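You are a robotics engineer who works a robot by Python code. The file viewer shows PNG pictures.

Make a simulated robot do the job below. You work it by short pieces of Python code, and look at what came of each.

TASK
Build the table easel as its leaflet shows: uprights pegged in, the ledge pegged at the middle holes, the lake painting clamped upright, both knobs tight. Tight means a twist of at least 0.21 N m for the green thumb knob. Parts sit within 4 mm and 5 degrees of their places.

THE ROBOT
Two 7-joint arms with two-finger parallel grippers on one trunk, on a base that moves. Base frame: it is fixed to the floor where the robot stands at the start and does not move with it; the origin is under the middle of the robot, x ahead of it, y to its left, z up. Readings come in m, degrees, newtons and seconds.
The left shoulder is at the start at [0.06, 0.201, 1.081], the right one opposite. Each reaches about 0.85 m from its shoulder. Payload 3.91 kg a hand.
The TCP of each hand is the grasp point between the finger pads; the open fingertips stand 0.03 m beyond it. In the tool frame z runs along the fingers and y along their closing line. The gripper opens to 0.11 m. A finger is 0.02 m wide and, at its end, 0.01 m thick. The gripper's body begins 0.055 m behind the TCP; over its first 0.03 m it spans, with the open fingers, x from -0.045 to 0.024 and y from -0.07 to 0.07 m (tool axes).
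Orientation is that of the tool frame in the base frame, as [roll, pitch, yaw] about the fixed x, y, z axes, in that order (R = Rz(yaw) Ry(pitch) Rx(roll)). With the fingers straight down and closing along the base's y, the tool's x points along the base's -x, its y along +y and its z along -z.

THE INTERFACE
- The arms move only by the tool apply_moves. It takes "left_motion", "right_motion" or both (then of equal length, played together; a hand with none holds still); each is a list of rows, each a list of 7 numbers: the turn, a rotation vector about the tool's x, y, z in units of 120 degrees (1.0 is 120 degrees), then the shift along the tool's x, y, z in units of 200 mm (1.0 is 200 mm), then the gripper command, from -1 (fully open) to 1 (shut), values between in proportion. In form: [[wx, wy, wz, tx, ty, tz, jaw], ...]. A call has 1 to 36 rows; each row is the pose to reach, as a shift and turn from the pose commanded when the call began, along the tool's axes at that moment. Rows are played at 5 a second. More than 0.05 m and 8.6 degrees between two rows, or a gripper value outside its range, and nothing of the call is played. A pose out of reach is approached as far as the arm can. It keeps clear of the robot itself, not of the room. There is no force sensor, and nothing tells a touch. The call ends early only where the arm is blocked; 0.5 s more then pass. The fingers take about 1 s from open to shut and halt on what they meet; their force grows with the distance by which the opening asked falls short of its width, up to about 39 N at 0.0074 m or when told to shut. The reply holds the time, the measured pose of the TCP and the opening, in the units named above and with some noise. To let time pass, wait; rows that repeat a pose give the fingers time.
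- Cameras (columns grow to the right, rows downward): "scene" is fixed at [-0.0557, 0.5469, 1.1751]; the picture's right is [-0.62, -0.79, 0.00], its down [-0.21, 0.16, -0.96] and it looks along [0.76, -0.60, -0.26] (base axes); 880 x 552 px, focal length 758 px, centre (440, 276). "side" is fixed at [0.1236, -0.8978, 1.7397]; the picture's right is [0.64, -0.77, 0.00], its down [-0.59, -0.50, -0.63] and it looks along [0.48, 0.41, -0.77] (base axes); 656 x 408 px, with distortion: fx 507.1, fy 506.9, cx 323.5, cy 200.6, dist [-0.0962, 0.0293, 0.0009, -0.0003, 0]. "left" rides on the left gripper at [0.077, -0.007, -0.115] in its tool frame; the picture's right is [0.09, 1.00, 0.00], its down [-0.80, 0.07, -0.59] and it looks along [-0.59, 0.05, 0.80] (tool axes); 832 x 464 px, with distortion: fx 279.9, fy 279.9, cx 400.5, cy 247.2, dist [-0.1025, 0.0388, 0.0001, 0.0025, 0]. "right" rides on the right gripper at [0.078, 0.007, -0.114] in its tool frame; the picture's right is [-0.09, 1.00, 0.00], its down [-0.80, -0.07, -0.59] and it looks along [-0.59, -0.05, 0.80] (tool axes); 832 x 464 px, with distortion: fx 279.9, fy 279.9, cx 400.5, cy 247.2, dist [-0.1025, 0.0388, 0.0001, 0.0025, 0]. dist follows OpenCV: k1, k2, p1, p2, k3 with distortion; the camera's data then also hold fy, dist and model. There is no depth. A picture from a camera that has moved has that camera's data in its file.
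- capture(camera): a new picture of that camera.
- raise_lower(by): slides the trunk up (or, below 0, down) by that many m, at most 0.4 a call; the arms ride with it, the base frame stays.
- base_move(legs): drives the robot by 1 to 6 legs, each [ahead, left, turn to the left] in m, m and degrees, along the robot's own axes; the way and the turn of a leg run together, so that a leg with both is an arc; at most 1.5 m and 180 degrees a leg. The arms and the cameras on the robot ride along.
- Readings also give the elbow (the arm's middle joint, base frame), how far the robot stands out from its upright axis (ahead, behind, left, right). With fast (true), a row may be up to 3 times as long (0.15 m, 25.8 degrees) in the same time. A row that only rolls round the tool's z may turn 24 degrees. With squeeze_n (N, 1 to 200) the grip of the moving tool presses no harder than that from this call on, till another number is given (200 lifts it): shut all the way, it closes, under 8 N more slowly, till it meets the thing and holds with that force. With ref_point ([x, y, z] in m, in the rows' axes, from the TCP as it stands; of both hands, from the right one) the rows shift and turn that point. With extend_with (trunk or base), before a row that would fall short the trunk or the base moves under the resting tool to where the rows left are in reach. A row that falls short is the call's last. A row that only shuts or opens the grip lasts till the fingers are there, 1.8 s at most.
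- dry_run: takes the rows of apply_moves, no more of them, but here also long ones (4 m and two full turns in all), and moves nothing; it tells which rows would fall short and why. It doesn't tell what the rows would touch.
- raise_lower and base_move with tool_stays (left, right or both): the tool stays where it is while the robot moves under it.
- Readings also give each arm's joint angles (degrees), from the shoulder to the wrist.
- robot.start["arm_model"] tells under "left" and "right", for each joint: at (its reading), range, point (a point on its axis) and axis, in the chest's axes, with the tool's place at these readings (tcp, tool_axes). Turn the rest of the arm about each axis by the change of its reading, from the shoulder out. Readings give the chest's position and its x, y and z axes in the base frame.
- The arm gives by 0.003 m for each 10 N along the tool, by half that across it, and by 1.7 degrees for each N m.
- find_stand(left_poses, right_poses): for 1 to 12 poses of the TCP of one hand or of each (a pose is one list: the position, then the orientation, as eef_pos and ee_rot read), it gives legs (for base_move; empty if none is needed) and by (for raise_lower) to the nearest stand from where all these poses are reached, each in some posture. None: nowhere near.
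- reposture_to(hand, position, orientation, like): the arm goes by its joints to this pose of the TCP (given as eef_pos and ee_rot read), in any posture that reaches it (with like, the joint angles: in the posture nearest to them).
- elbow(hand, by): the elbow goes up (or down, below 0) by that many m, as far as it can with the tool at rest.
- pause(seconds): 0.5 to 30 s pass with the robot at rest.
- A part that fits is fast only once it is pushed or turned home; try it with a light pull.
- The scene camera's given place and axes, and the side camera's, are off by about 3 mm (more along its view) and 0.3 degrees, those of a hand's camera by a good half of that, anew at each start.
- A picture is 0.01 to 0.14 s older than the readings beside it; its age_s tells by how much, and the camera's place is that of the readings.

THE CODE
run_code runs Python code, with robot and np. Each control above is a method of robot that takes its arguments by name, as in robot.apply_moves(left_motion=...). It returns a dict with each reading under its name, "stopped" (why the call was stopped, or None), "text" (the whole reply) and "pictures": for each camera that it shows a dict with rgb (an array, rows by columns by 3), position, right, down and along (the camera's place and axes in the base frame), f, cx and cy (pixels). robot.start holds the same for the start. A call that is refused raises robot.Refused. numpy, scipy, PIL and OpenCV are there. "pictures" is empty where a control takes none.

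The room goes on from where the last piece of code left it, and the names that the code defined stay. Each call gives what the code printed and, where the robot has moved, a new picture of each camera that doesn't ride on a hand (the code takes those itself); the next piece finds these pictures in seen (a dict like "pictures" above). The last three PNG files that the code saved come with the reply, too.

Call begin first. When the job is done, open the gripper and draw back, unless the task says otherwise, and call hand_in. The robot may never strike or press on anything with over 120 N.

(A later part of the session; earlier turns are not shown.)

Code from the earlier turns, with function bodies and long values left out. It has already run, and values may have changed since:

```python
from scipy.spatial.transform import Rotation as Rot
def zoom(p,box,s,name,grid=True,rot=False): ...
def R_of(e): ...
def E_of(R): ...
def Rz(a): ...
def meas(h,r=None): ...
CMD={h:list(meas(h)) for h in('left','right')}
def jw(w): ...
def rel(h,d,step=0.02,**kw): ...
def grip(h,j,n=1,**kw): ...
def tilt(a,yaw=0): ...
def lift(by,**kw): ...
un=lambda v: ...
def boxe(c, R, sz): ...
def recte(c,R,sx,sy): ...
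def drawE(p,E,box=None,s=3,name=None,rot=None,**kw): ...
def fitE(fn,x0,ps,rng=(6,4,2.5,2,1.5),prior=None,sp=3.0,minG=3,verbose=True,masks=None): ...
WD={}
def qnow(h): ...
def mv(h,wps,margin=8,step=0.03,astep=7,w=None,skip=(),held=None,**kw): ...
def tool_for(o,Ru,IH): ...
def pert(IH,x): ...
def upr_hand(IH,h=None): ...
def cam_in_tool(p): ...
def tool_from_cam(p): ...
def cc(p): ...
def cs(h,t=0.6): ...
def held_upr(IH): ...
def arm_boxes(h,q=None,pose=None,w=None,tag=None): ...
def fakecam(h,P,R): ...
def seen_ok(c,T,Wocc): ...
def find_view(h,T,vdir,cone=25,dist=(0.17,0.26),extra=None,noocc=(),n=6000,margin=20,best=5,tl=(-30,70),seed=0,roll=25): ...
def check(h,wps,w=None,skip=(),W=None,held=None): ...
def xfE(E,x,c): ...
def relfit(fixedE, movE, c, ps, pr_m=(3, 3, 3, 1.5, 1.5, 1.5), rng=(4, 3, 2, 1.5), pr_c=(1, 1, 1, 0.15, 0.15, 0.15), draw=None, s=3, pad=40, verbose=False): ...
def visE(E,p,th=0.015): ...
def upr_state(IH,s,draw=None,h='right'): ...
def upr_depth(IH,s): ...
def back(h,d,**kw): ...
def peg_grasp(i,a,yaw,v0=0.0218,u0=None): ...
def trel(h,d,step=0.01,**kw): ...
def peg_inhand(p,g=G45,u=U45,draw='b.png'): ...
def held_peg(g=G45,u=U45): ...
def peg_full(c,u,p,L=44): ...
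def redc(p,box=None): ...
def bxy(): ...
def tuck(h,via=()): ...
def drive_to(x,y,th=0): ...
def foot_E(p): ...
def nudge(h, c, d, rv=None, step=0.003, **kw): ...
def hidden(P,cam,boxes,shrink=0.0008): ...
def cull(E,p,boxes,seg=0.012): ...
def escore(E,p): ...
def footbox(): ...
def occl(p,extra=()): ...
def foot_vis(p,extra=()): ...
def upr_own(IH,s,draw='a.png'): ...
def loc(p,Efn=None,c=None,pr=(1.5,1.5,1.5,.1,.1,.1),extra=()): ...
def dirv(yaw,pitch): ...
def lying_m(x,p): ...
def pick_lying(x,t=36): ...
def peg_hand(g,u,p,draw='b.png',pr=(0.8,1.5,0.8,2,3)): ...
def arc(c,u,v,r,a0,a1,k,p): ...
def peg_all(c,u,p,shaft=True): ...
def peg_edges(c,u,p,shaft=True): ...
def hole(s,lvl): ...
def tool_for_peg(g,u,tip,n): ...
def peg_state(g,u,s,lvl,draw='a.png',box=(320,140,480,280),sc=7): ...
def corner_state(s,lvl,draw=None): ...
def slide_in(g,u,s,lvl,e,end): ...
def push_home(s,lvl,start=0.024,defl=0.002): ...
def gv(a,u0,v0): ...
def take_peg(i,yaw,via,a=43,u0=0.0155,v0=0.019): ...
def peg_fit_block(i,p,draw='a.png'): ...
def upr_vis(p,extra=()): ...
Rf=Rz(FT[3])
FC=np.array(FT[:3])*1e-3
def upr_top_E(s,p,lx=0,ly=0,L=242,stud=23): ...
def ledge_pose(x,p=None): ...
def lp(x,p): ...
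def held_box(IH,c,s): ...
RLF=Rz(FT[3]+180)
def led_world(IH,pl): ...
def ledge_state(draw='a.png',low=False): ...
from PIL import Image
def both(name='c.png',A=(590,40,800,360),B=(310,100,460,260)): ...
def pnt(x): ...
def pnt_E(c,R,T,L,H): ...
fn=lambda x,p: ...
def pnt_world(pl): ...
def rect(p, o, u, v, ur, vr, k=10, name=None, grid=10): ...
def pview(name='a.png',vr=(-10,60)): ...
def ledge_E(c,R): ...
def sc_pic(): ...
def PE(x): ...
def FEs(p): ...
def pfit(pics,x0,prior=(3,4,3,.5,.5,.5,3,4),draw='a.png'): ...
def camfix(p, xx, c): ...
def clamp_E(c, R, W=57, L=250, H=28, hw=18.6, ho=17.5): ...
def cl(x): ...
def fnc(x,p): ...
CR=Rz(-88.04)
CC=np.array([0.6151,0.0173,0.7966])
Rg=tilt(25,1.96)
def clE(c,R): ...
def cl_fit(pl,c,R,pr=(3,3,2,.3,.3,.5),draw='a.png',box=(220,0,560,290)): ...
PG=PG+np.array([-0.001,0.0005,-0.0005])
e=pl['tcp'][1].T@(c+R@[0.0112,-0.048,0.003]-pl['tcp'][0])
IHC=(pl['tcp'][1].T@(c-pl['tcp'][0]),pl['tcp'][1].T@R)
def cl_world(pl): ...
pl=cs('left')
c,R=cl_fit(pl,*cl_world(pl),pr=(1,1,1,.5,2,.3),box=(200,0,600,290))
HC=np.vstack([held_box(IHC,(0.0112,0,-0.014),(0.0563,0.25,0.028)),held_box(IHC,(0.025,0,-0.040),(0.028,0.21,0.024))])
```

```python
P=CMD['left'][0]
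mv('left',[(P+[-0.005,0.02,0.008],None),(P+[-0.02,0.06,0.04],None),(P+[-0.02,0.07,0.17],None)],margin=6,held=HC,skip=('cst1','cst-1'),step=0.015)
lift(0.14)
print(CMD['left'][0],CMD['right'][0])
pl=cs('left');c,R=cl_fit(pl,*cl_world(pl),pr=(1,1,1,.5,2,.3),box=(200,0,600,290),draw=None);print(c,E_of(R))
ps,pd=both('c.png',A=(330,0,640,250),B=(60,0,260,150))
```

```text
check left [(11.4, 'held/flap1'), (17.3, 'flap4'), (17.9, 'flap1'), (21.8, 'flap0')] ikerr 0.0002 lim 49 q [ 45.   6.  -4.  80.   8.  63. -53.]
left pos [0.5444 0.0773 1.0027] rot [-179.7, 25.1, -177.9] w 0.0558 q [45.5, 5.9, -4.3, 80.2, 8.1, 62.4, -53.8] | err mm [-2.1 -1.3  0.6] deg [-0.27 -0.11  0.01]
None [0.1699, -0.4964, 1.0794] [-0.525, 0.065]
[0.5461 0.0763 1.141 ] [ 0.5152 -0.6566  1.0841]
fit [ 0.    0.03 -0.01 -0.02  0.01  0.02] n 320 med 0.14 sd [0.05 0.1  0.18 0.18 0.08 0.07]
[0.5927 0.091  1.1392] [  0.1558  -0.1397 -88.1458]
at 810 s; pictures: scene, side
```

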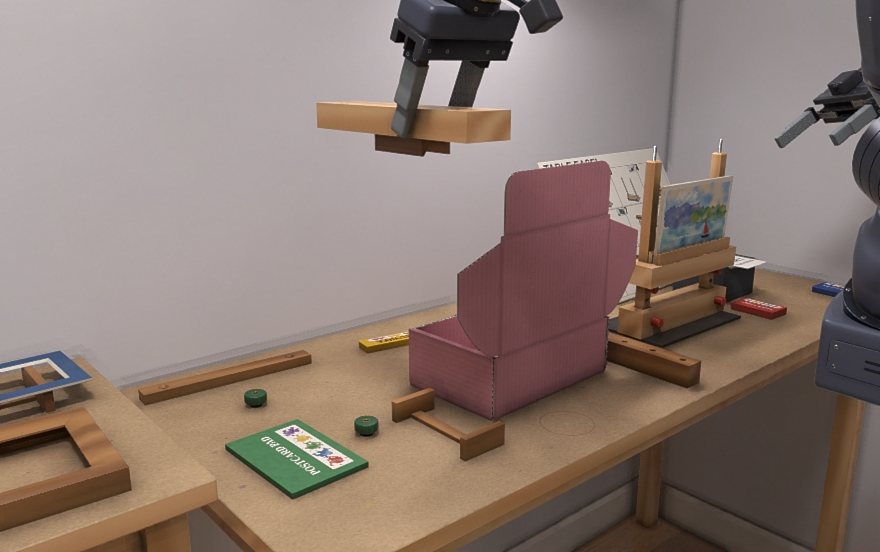

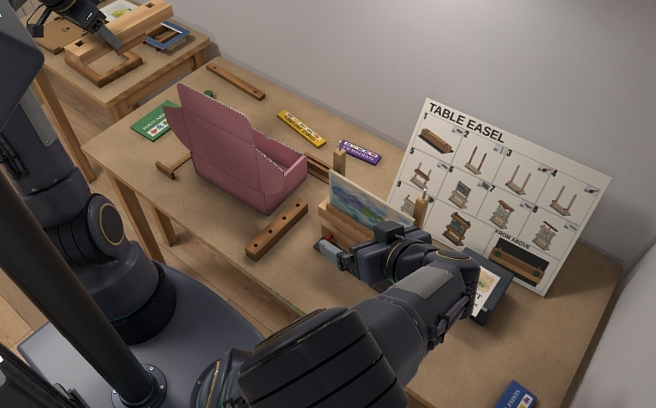

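```python
HC=np.vstack([held_box(IHC,(0.0112,0,-0.014),(0.0563,0.25,0.028)),held_box(IHC,(0.022,0,-0.040),(0.034,0.11,0.024))])
RC=RLF.copy();print(E_of(RC))
def ctool(p,R): return tool_for(np.array(p,float),R,IHC)
wp=[ctool((0.60,0.05,1.165),Rz(-88)),ctool((0.64,-0.15,1.165),Rz(-120)),ctool((0.67,-0.35,1.16),Rz(-160)),ctool((0.687,-0.50,1.15),RC),ctool((0.687,-0.5677,1.135),RC)]
mv('left',wp,margin=20,held=HC,step=0.025,astep=5)
pl=cs('left');c,R=cl_world(pl)
WD['held']=(c+R@[0.0112,0,-0.025],R,np.array([0.0563,0.25,0.05]))
T=[[0.668,-0.693,1.135],[0.668,-0.62,1.08],[0.668,-0.668,0.97],[0.687,-0.663,1.035],[0.668,-0.693,1.09]]
V=find_view('right',T,(0.08,1,0.0),cone=10,dist=(0.16,0.26),noocc=('held','ledge','uR','uL','paint'),n=6000,margin=20,tl=(0,110),roll=45)
```

```text
[   0.        0.     -179.3043]
check left [(31.7, 'held/uL'), (40.1, 'held/uR'), (50.9, 'held/lid'), (56.5, 'uL')] ikerr 0.0 lim 40 q [-10.  38.  28.  72. -13.  71. -53.]
left pos [ 0.6715 -0.5209  1.1354] rot [-179.8, 25.3, 90.9] w 0.0558 q [-10.2, 36.4, 25.8, 73.9, -11.4, 69.8, -54.5] | err mm [-3.1 -0.  -1.4] deg [-0.31  0.1  -0.11]
80 [ 0.7434 -0.8076  1.0567] [ 172.   44. -153.] [-18.  35. -56.  89.  66.  59. -95.] (54.9, 'held') 0.214 [ 0.2   0.97 -0.12]
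82 [ 0.7588 -0.8206  1.0483] [-174.   45. -139.] [ -16.   36.  -55.   88.   68.   54. -107.] (77.5, 'held') 0.227 [ 0.11  0.99 -0.06]
84 [ 0.7561 -0.785   1.0373] [ 151.   50. -150.] [  -4.   47.  -50.   74.   73.   85. -100.] (49.9, 'held') 0.223 [0.01 1.   0.07]
85 [ 0.7591 -0.8085  1.0561] [ 176.   49. -139.] [ -11.   39.  -54.   82.   69.   68. -106.] (63.8, 'held') 0.231 [ 0.06  1.   -0.06]
86 [ 0.7334 -0.8129  1.0249] [ 166.   31. -149.] [-13.  42. -56.  79.  54.  71. -87.] (73.8, 'held') 0.229 [ 0.14  0.99 -0.1 ]
at 816 s; pictures: scene, side
```

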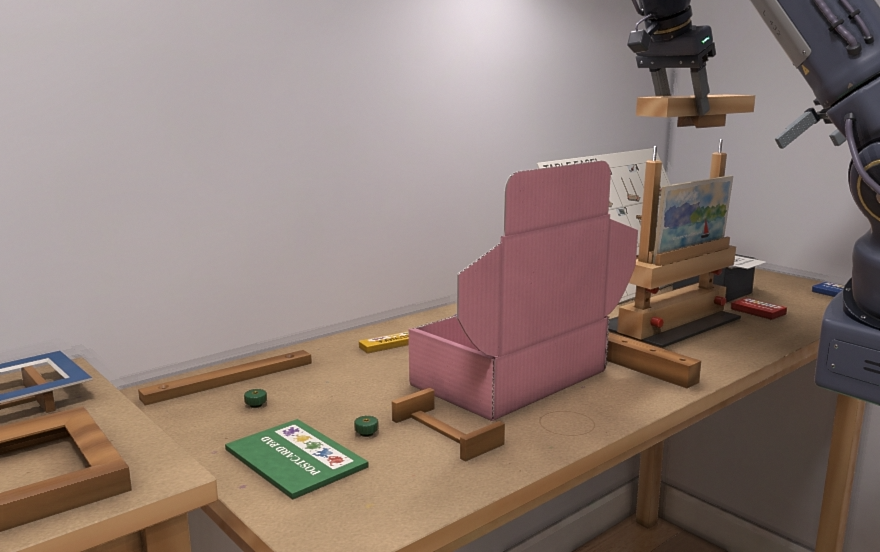

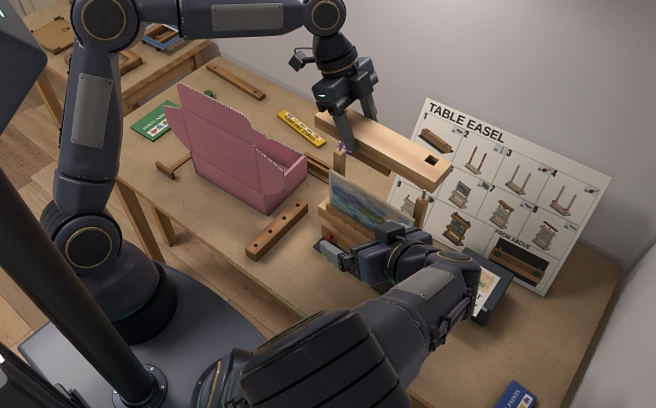

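```python
RV_e2=(V[2][0]+[-0.002,-0.005,-0.035],V[2][1])
mv('right',[((0.52,-0.77,1.07),None),((0.65,-0.83,1.02),R_of([160,52,-138])),RV_e2],margin=20)
pr=cs('right');pl=cs('left');c,R=cl_world(pl);print(pr['position'],c)
FO=FC.copy()
ims=[rect(pr,FO+Rf@[0,y,0],Rf[:,0],[0,0,1],(-55,30),(180,350),6,grid=10) for y in(-0.104,-0.05)]
Image.fromarray(np.hstack(ims)).save('a.png')
zoom(pr,(0,0,832,464),1.5,'b.png',grid=False,rot=True)
```

```text
check right [(51.1, 'wallr/arm'), (59.9, 'uR'), (62.4, 'held'), (71.8, 'paint')] ikerr 0.0 lim 25 q [  -0.   49.  -47.   75.   73.   83. -104.]
right pos [ 0.7547 -0.7904  1.0036] rot [151.4, 50.7, -150.3] w 0.1102 q [-0.3, 48.5, -46.4, 75.9, 73.0, 82.8, -105.1] | err mm [ 0.6 -0.4  1.3] deg [ 0.16 -0.18  0.24]
[ 0.667  -0.894   1.0106] [ 0.6859 -0.5663  1.1347]
at 822 s; pictures: scene, side, a.png, b.png
```

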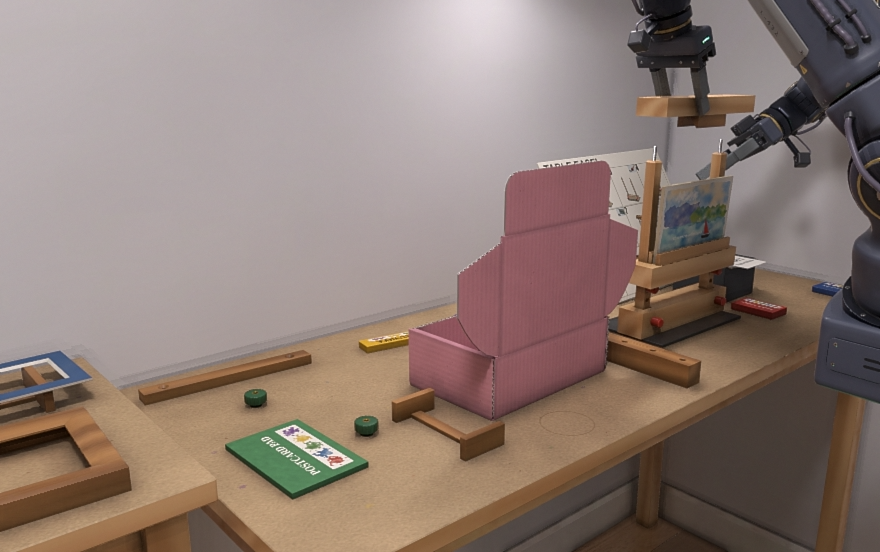

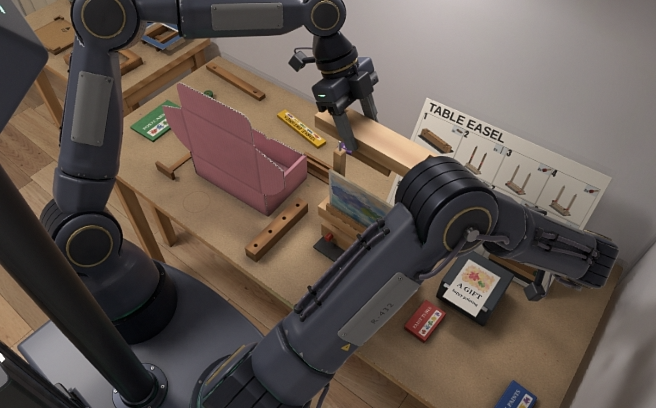

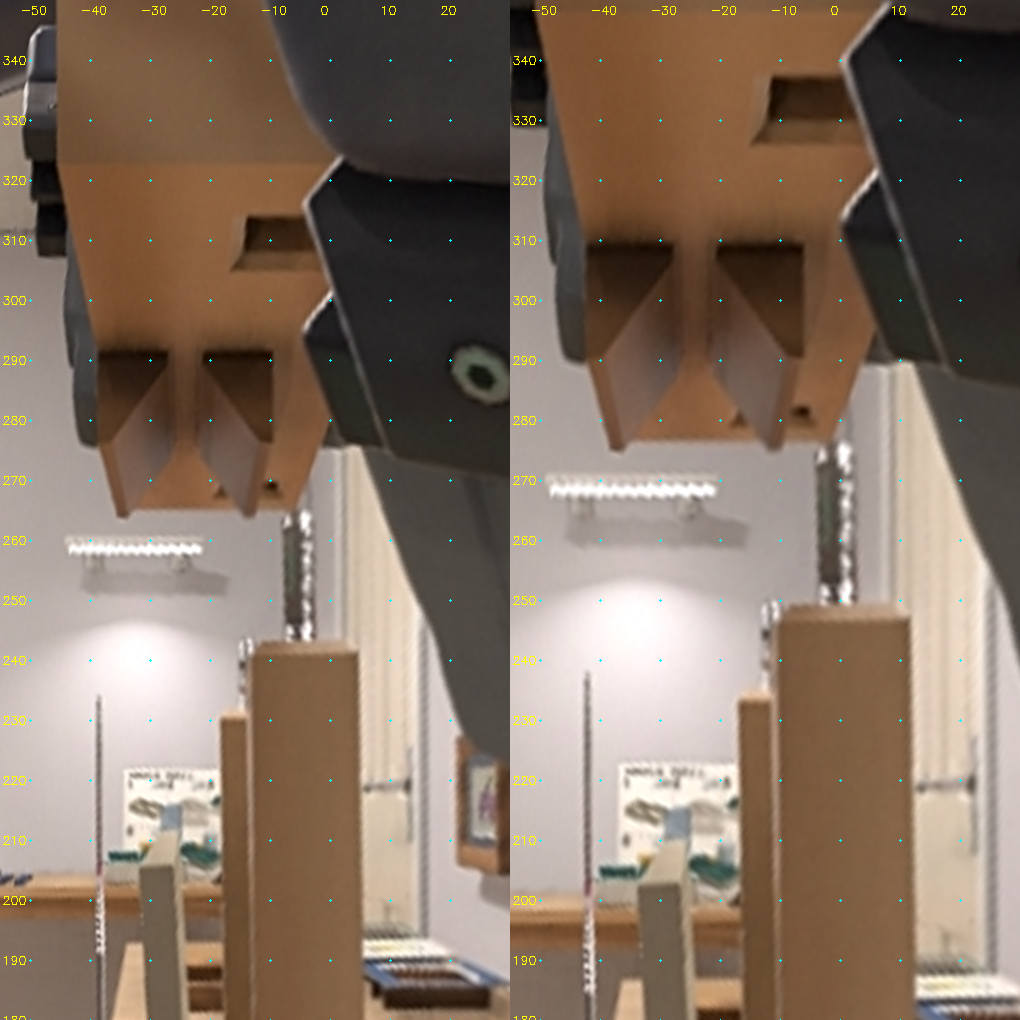

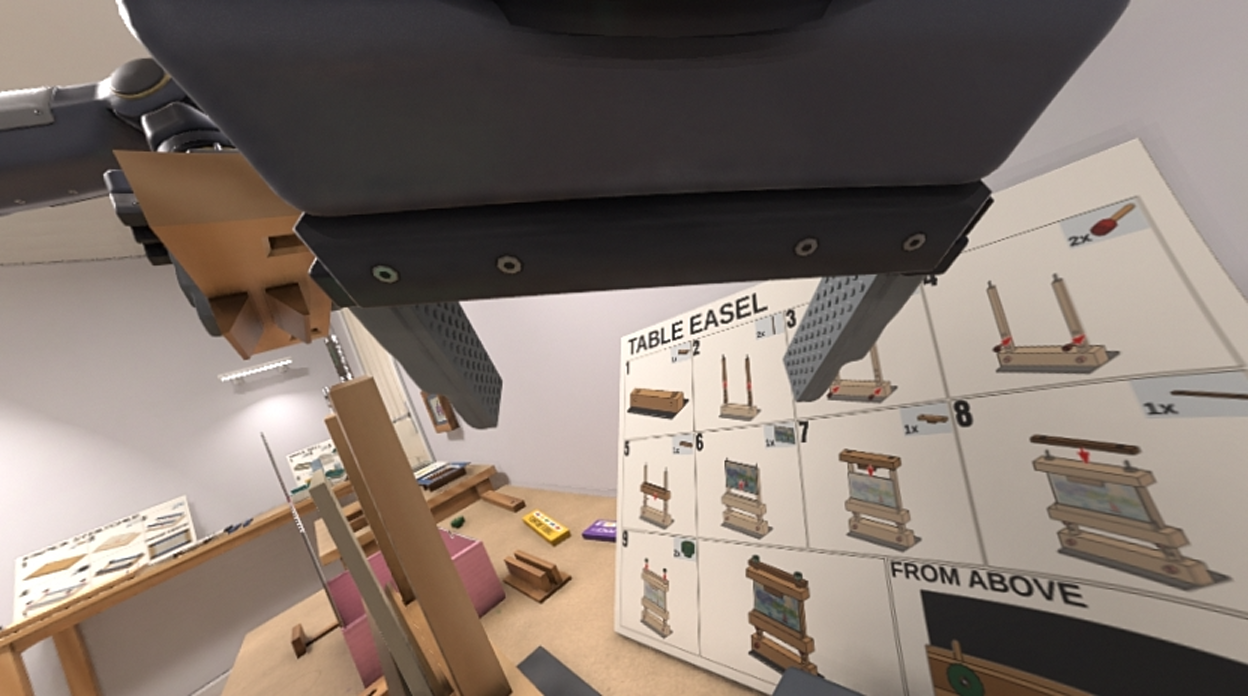

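```python
WD.pop('held')
rel('left',(0.0,-0.001,-0.042),0.008)
def up_E(s,p,dxy=(0,0),n=0.09):
    o=FC+Rf@[0,s*0.095,0];t=o+Rf@[dxy[0]*1e-3,dxy[1]*1e-3,0.2402];z=un(t-(o-[0,0,0.017]));xx=un(Rf[:,0]-z*(z@Rf[:,0]));R=np.c_[xx,np.cross(z,xx),z]
    return boxe(t-z*n/2,R,(0.018,0.018,n))[8:12]+recte(t,R,0.018,0.018)[:0],t,R
pr=cs('right');pl=cs('left');c,R=cl_world(pl);print(Rf.T@(c-FC)*1e3)
ims=[rect(pr,FO+Rf@[0,y,0],Rf[:,0],[0,0,1],(-50,25),(190,310),7,grid=5) for y in(-0.125,-0.104,0.086)]
Image.fromarray(np.hstack(ims)).save('a.png')
ps=sc_pic();drawE(ps,upr_top_E(1,ps)+upr_top_E(-1,ps)+clE(c,R),(620,90,770,200),8,'b.png')
```

```text
left pos [ 0.6736 -0.5214  1.0943] rot [-179.9, 25.0, 90.8] w 0.0558 q [-7.8, 38.5, 26.6, 78.9, -13.4, 63.5, -54.7] | err mm [-1.   0.5 -0.5] deg [-0.01  0.01 -0.16]
[ -0.6603   0.1771 300.6552]
at 825 s; pictures: scene, side, a.png, b.png
```

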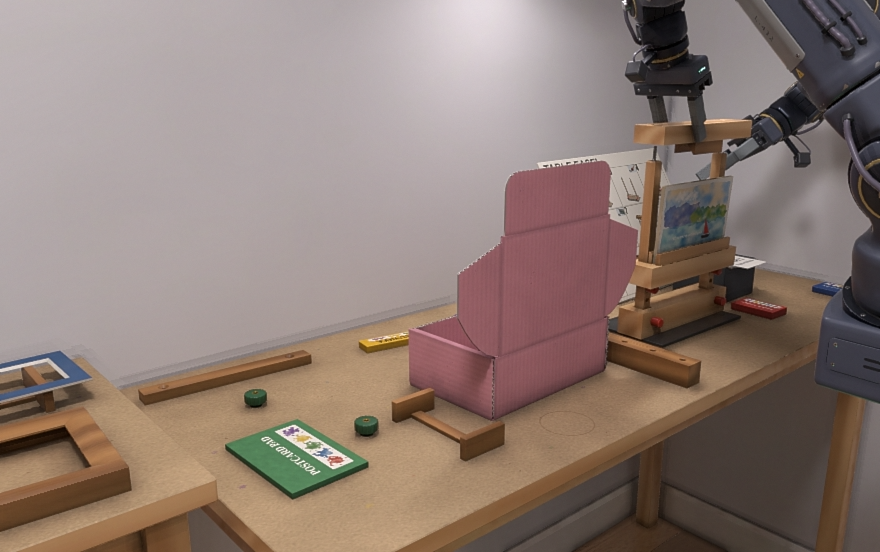

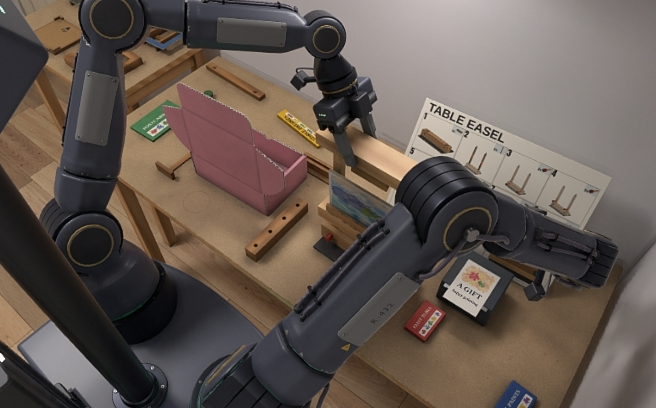

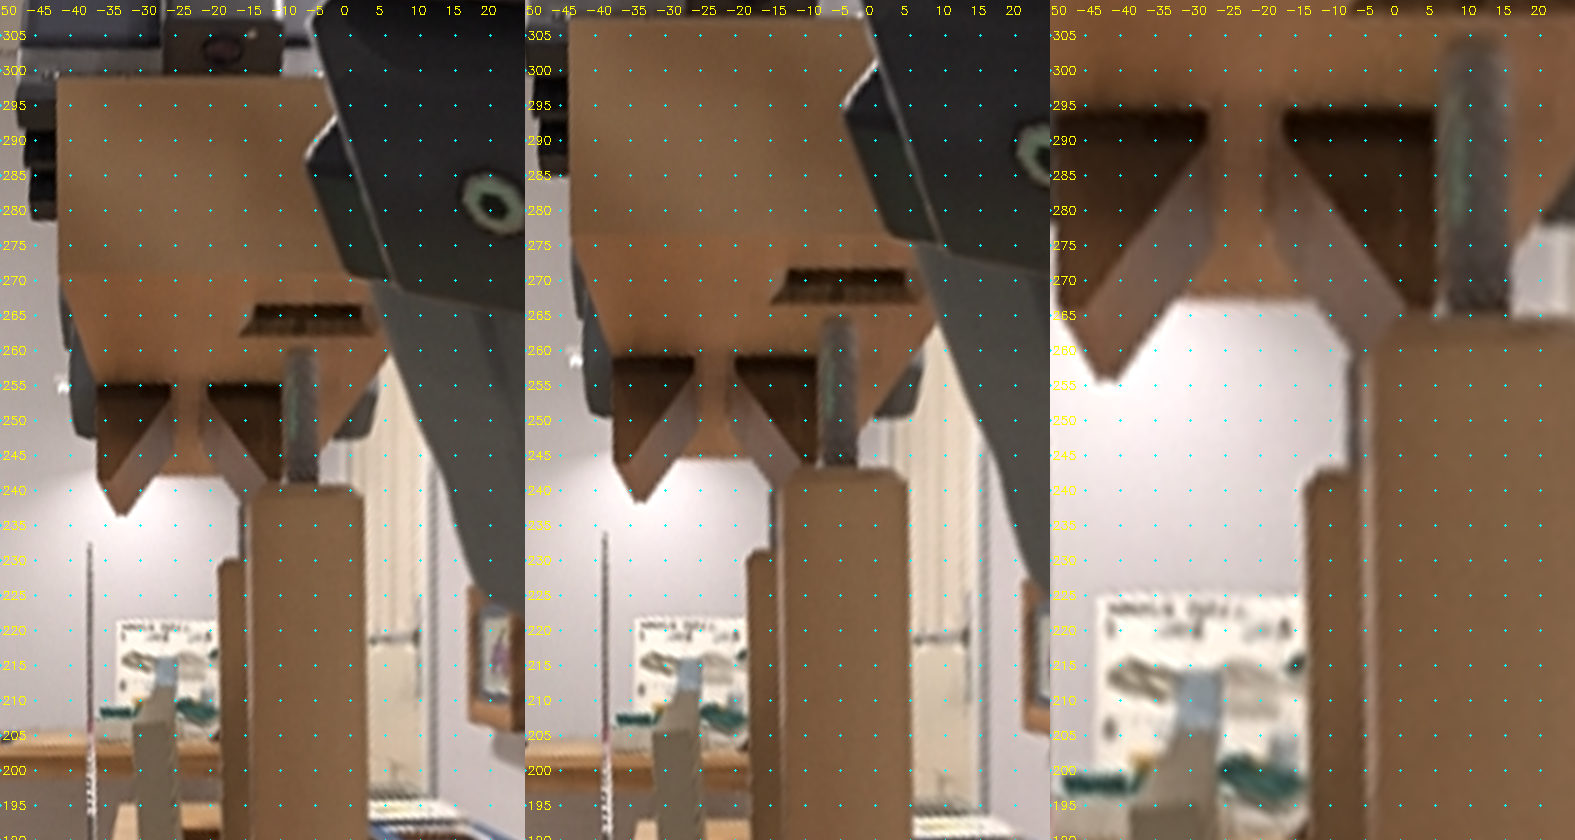

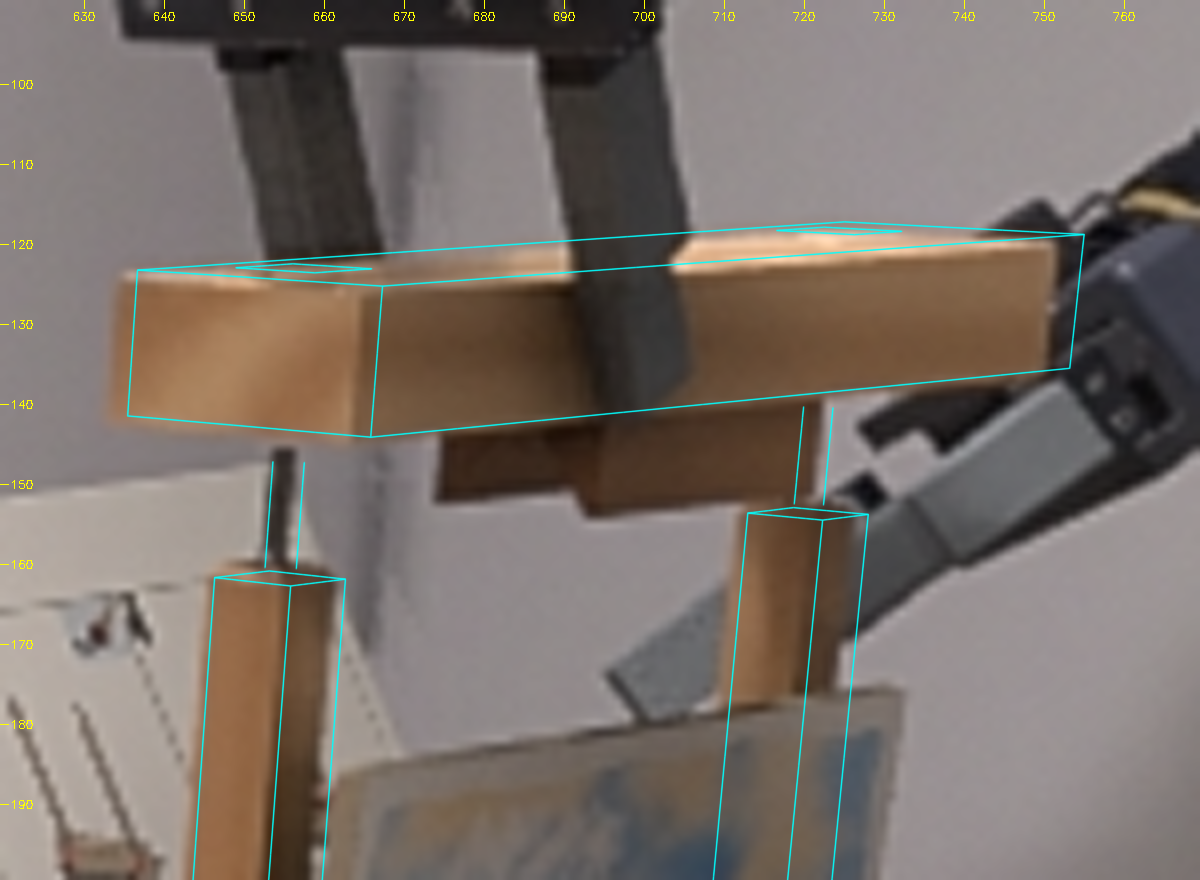

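```python
rel('left',Rf@[-0.001,-0.0015,-0.012],0.004,quiet=True)
def cstep(d,xy=(0,0)):
    rel('left',Rf@[xy[0],xy[1],-d],0.0025,quiet=True)
    pl=cs('left'); e=pl['tcp'][0]-CMD['left'][0]; m=meas('left'); c,R=cl_world(pl);c2,R2=cl_fit0(pl,c,R)
    print(np.round(e*1e3,1),np.round((m[0]-CMD['left'][0])*1e3,1),'clamp',np.round(Rf.T@(c2-FC)*1e3,1),np.round(np.degrees(Rot.from_matrix(R2@RLF.T).as_rotvec()),2),'slip',np.round(np.degrees(Rot.from_matrix(R2@R.T).as_rotvec()),2))
    return (e[2]+(m[0]-CMD['left'][0])[2])/2,np.degrees(Rot.from_matrix(R2@RLF.T).magnitude()),pl
def cl_fit0(pl,c,R):
    hb=[b for k,b in arm_boxes('left',pose=pl['tcp']).items() if 'H' in k][:4]
    E=cull(clE(c,R)[:12],pl,hb);x=fitE(lambda x,p:xfE(E,x,c),np.zeros(6),[pl],prior=(1,1,1,2,.5,.3),rng=(4,2,1.5),verbose=False)
    return c+x[:3]*1e-3,Rot.from_rotvec(np.radians(x[3:6])).as_matrix()@R
for d in [0.008,0.005,0.003,0.003,0.003,0.003]:
    dz,a,pl=cstep(d)
    if dz>0.002 or a>1.0: break
pr=cs('right')
ims=[rect(pr,FO+Rf@[0,y,0],Rf[:,0],[0,0,1],(-50,25),(170,290),7,grid=5) for y in(-0.104,-0.05)]
Image.fromarray(np.hstack(ims)).save('a.png');zoom(pl,(280,0,560,280),3,'b.png')
```

```text
[-0.4  1.4 -0.3] [-2.4  0.9  0.1] clamp [ -1.5  -1.1 280. ] [ 0.2   0.13 -0.19] slip [0.02 0.06 0.01]
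[ 0.   2.1 -1.1] [-1.8  0.4  1.5] clamp [ -1.1  -0.4 274.3] [ 0.07  0.1  -0.19] slip [0.04 0.04 0.02]
[-2.3  1.  -1.2] [-2.9  1.3  0.7] clamp [ -3.4  -1.5 271.2] [ 0.08  0.19 -0.21] slip [0.04 0.05 0.01]
[-2.4  1.4 -0.1] [-0.9  1.4 -0. ] clamp [ -3.5  -1.1 269.3] [ 0.07  0.13 -0.2 ] slip [0.05 0.04 0.01]
[-1.   0.9 -0.9] [-2.2  0.7 -0.6] clamp [ -2.1  -1.7 265.5] [ 0.13  0.03 -0.16] slip [0.05 0.04 0.  ]
[-0.8  2.2 -1.6] [-2.2  0.2 -0. ] clamp [ -1.8  -0.4 261.7] [ 0.1   0.02 -0.12] slip [0.05 0.06 0.  ]
at 835 s; pictures: scene, side, a.png, b.png
```

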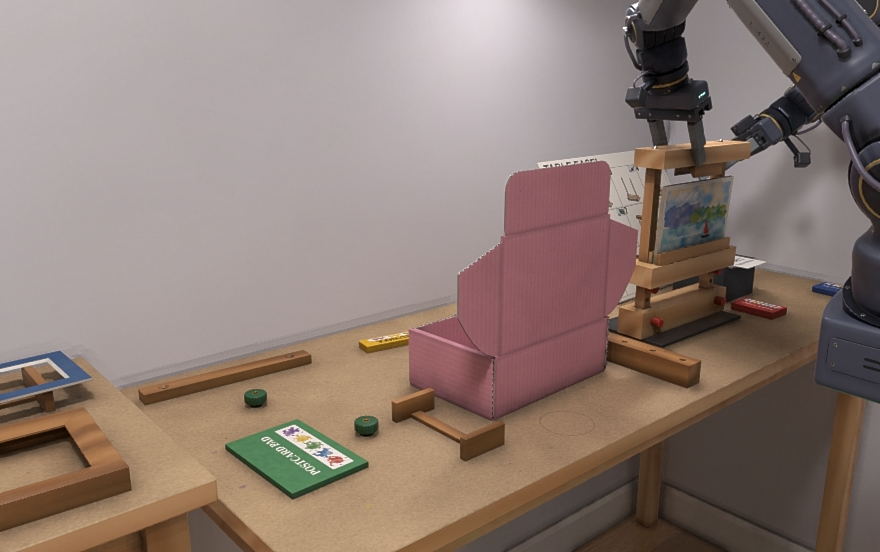

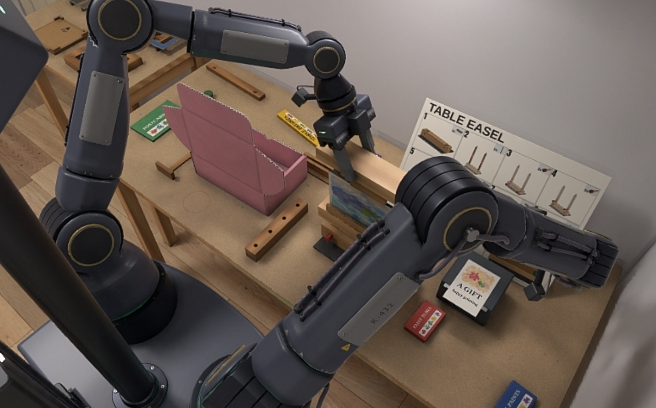

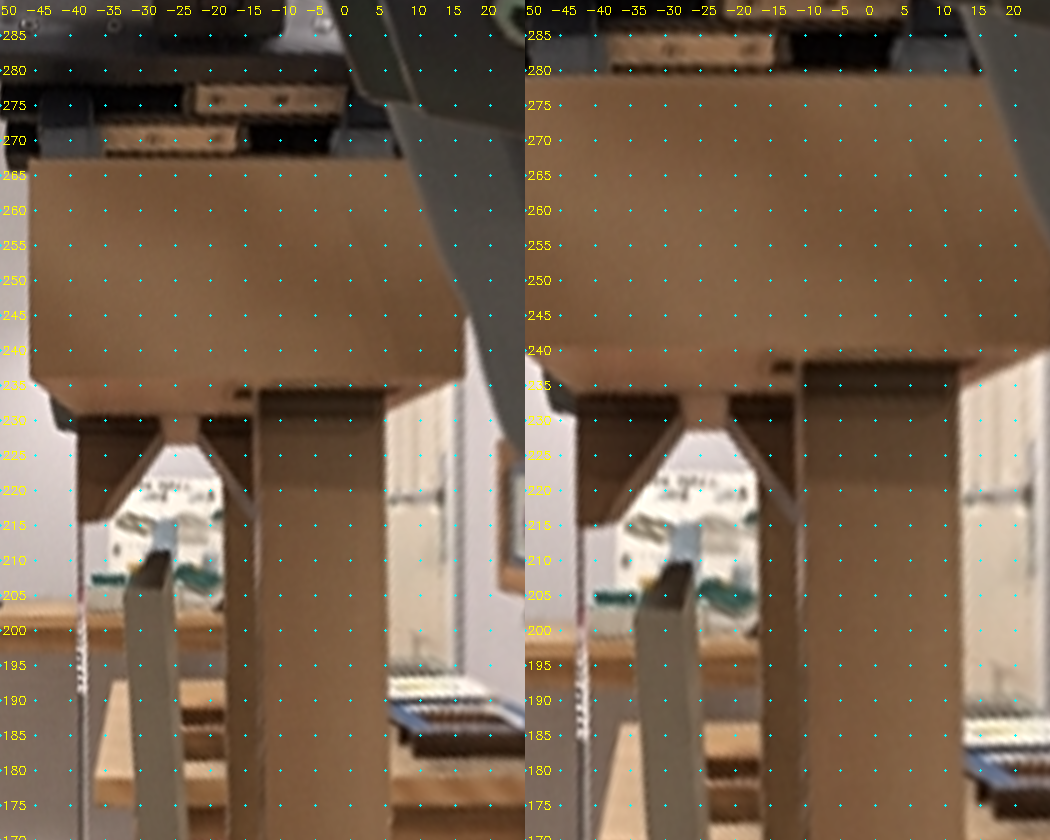

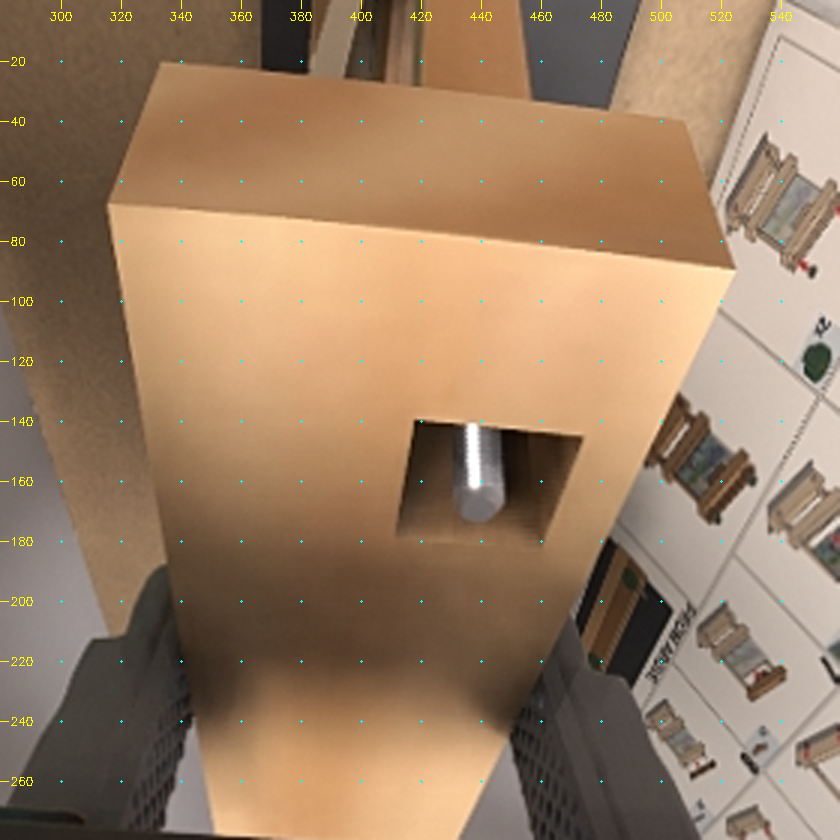

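```python
for d in [0.006,0.006,0.005,0.004,0.003,0.002,0.002,0.0015,0.0015,0.0015]:
    dz,a,pl=cstep(d,(0.0002,0.0001))
    if dz>0.0018 or a>1.0: break
pr=cs('right')
ims=[rect(pr,FO+Rf@[0,y,0],Rf[:,0],[0,0,1],(-50,25),(160,280),7,grid=5) for y in(-0.104,-0.125)]
Image.fromarray(np.hstack(ims)).save('a.png');zoom(pl,(280,0,560,280),3,'b.png')
```

```text
[ 0.   2.2 -0.1] [-1.8  1.1  1. ] clamp [ -0.9  -0.3 257.2] [ 0.09  0.13 -0.29] slip [0.05 0.06 0.  ]
[-0.8  2.2  0.1] [-2.   2.1 -0. ] clamp [ -1.5  -0.1 251.5] [ 0.07  0.12 -0.18] slip [0.06 0.03 0.01]
[-1.8  1.3 -0.1] [-2.4  0.3  1.3] clamp [ -2.3  -0.9 246.3] [ 0.08  0.11 -0.17] slip [0.06 0.03 0.01]
[-2.8  0.7 -1.1] [-2.  -0.7 -0.1] clamp [ -3.2  -1.5 241.3] [ 0.08  0.17 -0.25] slip [0.07 0.04 0.01]
[-0.4  0.2 -0.9] [-2.2 -0.8  0.1] clamp [ -0.5  -1.9 238.5] [ 0.06 -0.01 -0.17] slip [0.06 0.02 0.02]
[-1.5  1.4 -0.9] [-2.   1.7 -0. ] clamp [ -1.4  -0.6 236.5] [ 0.04  0.09 -0.19] slip [0.05 0.   0.03]
[-2.1  2.   0.3] [-3.2 -0.9  1.6] clamp [ -1.8   0.1 235.7] [ 0.05  0.08 -0.16] slip [0.07 0.01 0.02]
[-0.6  0.7  0.2] [-2.4  0.4  0.1] clamp [ -0.2  -1.  234.2] [ 0.03  0.08 -0.22] slip [0.05 0.03 0.02]
[-0.7  0.7  1.5] [-2.4  0.4  1.6] clamp [ -0.  -1. 234.] [ 0.01  0.09 -0.22] slip [0.05 0.02 0.02]
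[-0.7  0.6  3.1] [-2.5  0.3  3. ] clamp [  0.2  -1.  234. ] [ 0.    0.07 -0.22] slip [ 0.06 -0.01  0.03]
at 848 s; pictures: scene, side, a.png, b.png
```

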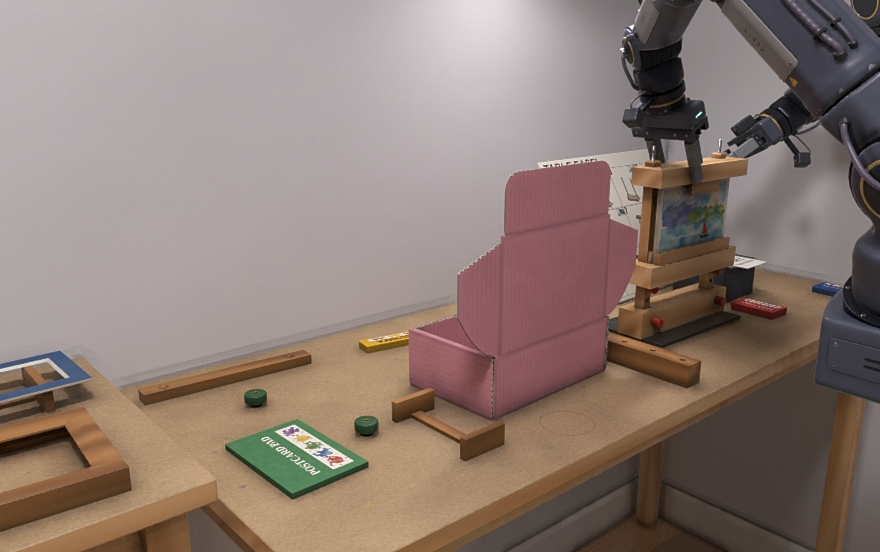

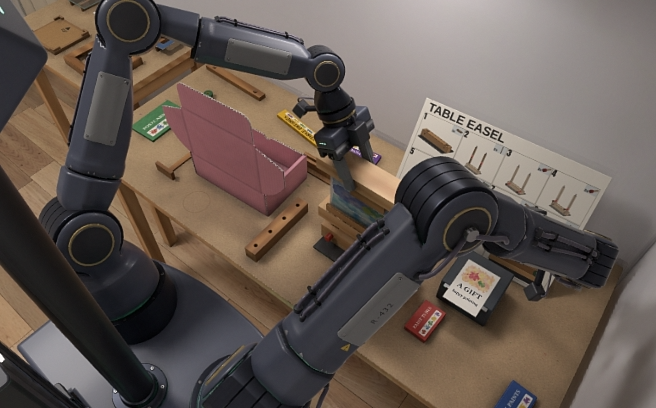

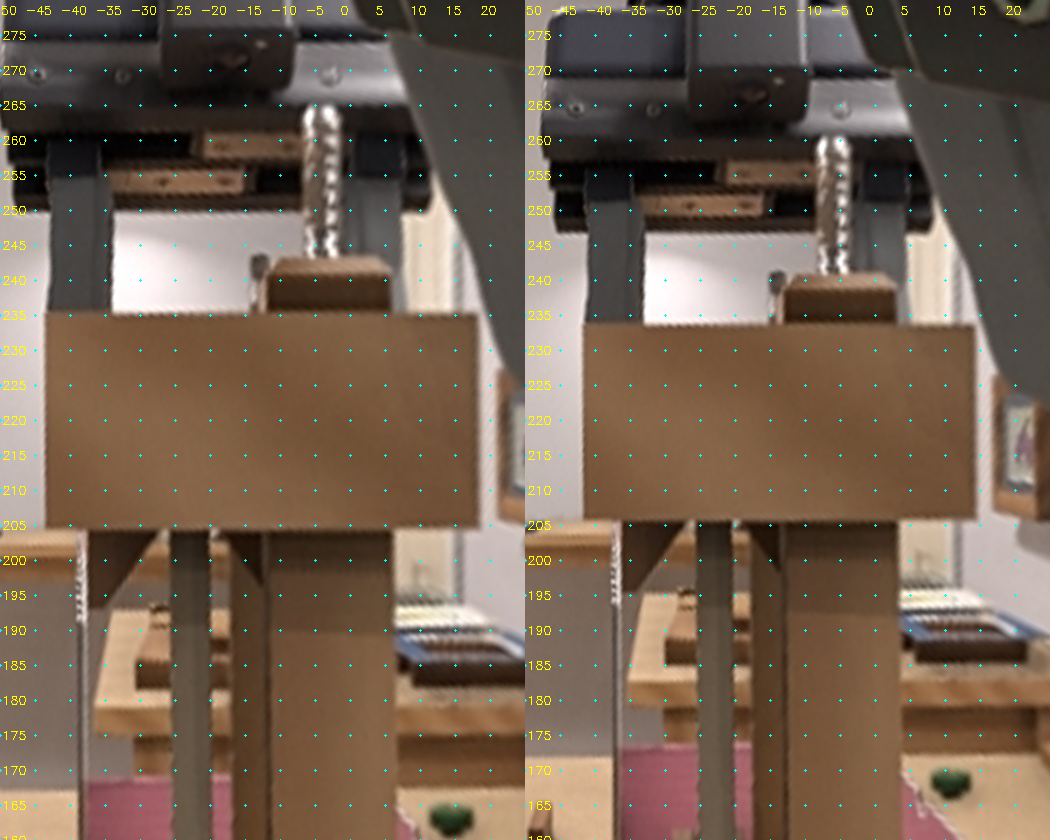

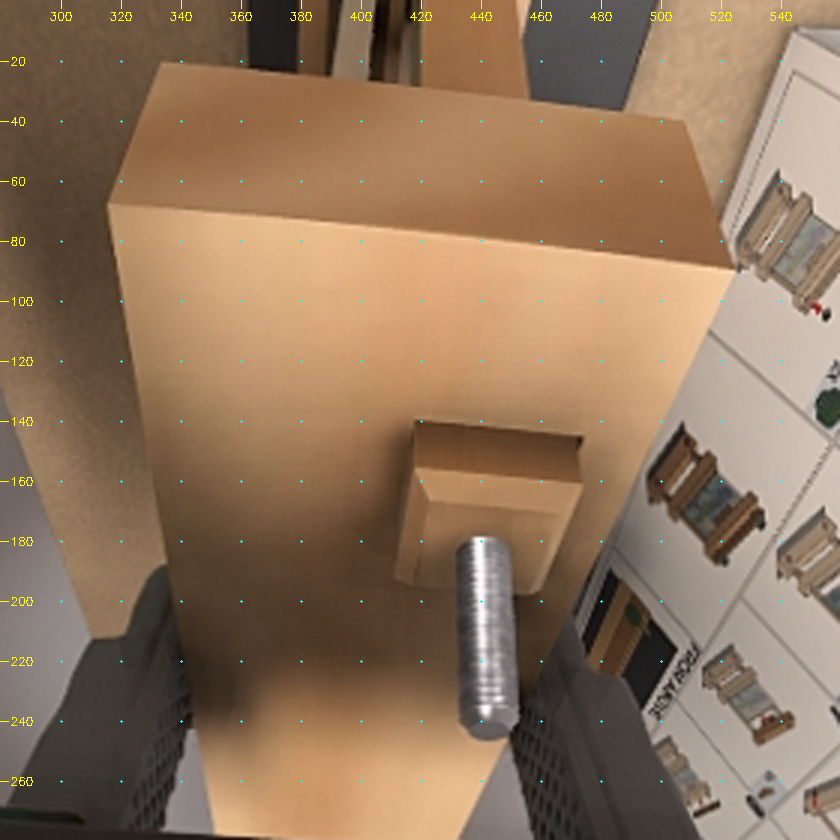

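```python
rel('left',(0,0,0.0025),0.0025,quiet=True)
grip('left',jw(0.076))
rel('left',(0,0,0.04),0.008,quiet=True)
rel('left',(0,0,0.06),0.02)
WD['clamp']=(FC+Rf@[-0.0112,0,0.220],Rf,np.array([0.0563,0.25,0.028]))
pr=cs('right');pl=cs('left')
ims=[rect(pr,FO+Rf@[0,y,0],Rf[:,0],[0,0,1],(-50,25),(100,280),5,grid=10) for y in(-0.104,-0.125)]
Image.fromarray(np.hstack(ims)).save('a.png');zoom(pl,(200,0,700,300),2.4,'b.png',rot=True,grid=False)
zoom(pr,(0,40,330,300),4.5,'c.png',rot=True,grid=False)
```

```text
left pos [ 0.6726 -0.5217  1.0287] rot [-179.9, 25.0, 90.8] w 0.0755 q [-5.8, 42.5, 25.0, 85.0, -15.2, 53.8, -56.1] | err mm [-3.   0.6  0.9] deg [-0.01  0.01 -0.16]
left pos [ 0.6733 -0.5234  1.1271] rot [-179.9, 25.0, 90.8] w 0.0755 q [-9.3, 37.1, 27.0, 75.1, -12.7, 68.4, -53.9] | err mm [-2.3 -1.1 -0.7] deg [-0.01  0.01 -0.16]
at 853 s; pictures: scene, side, a.png, b.png, c.png
```

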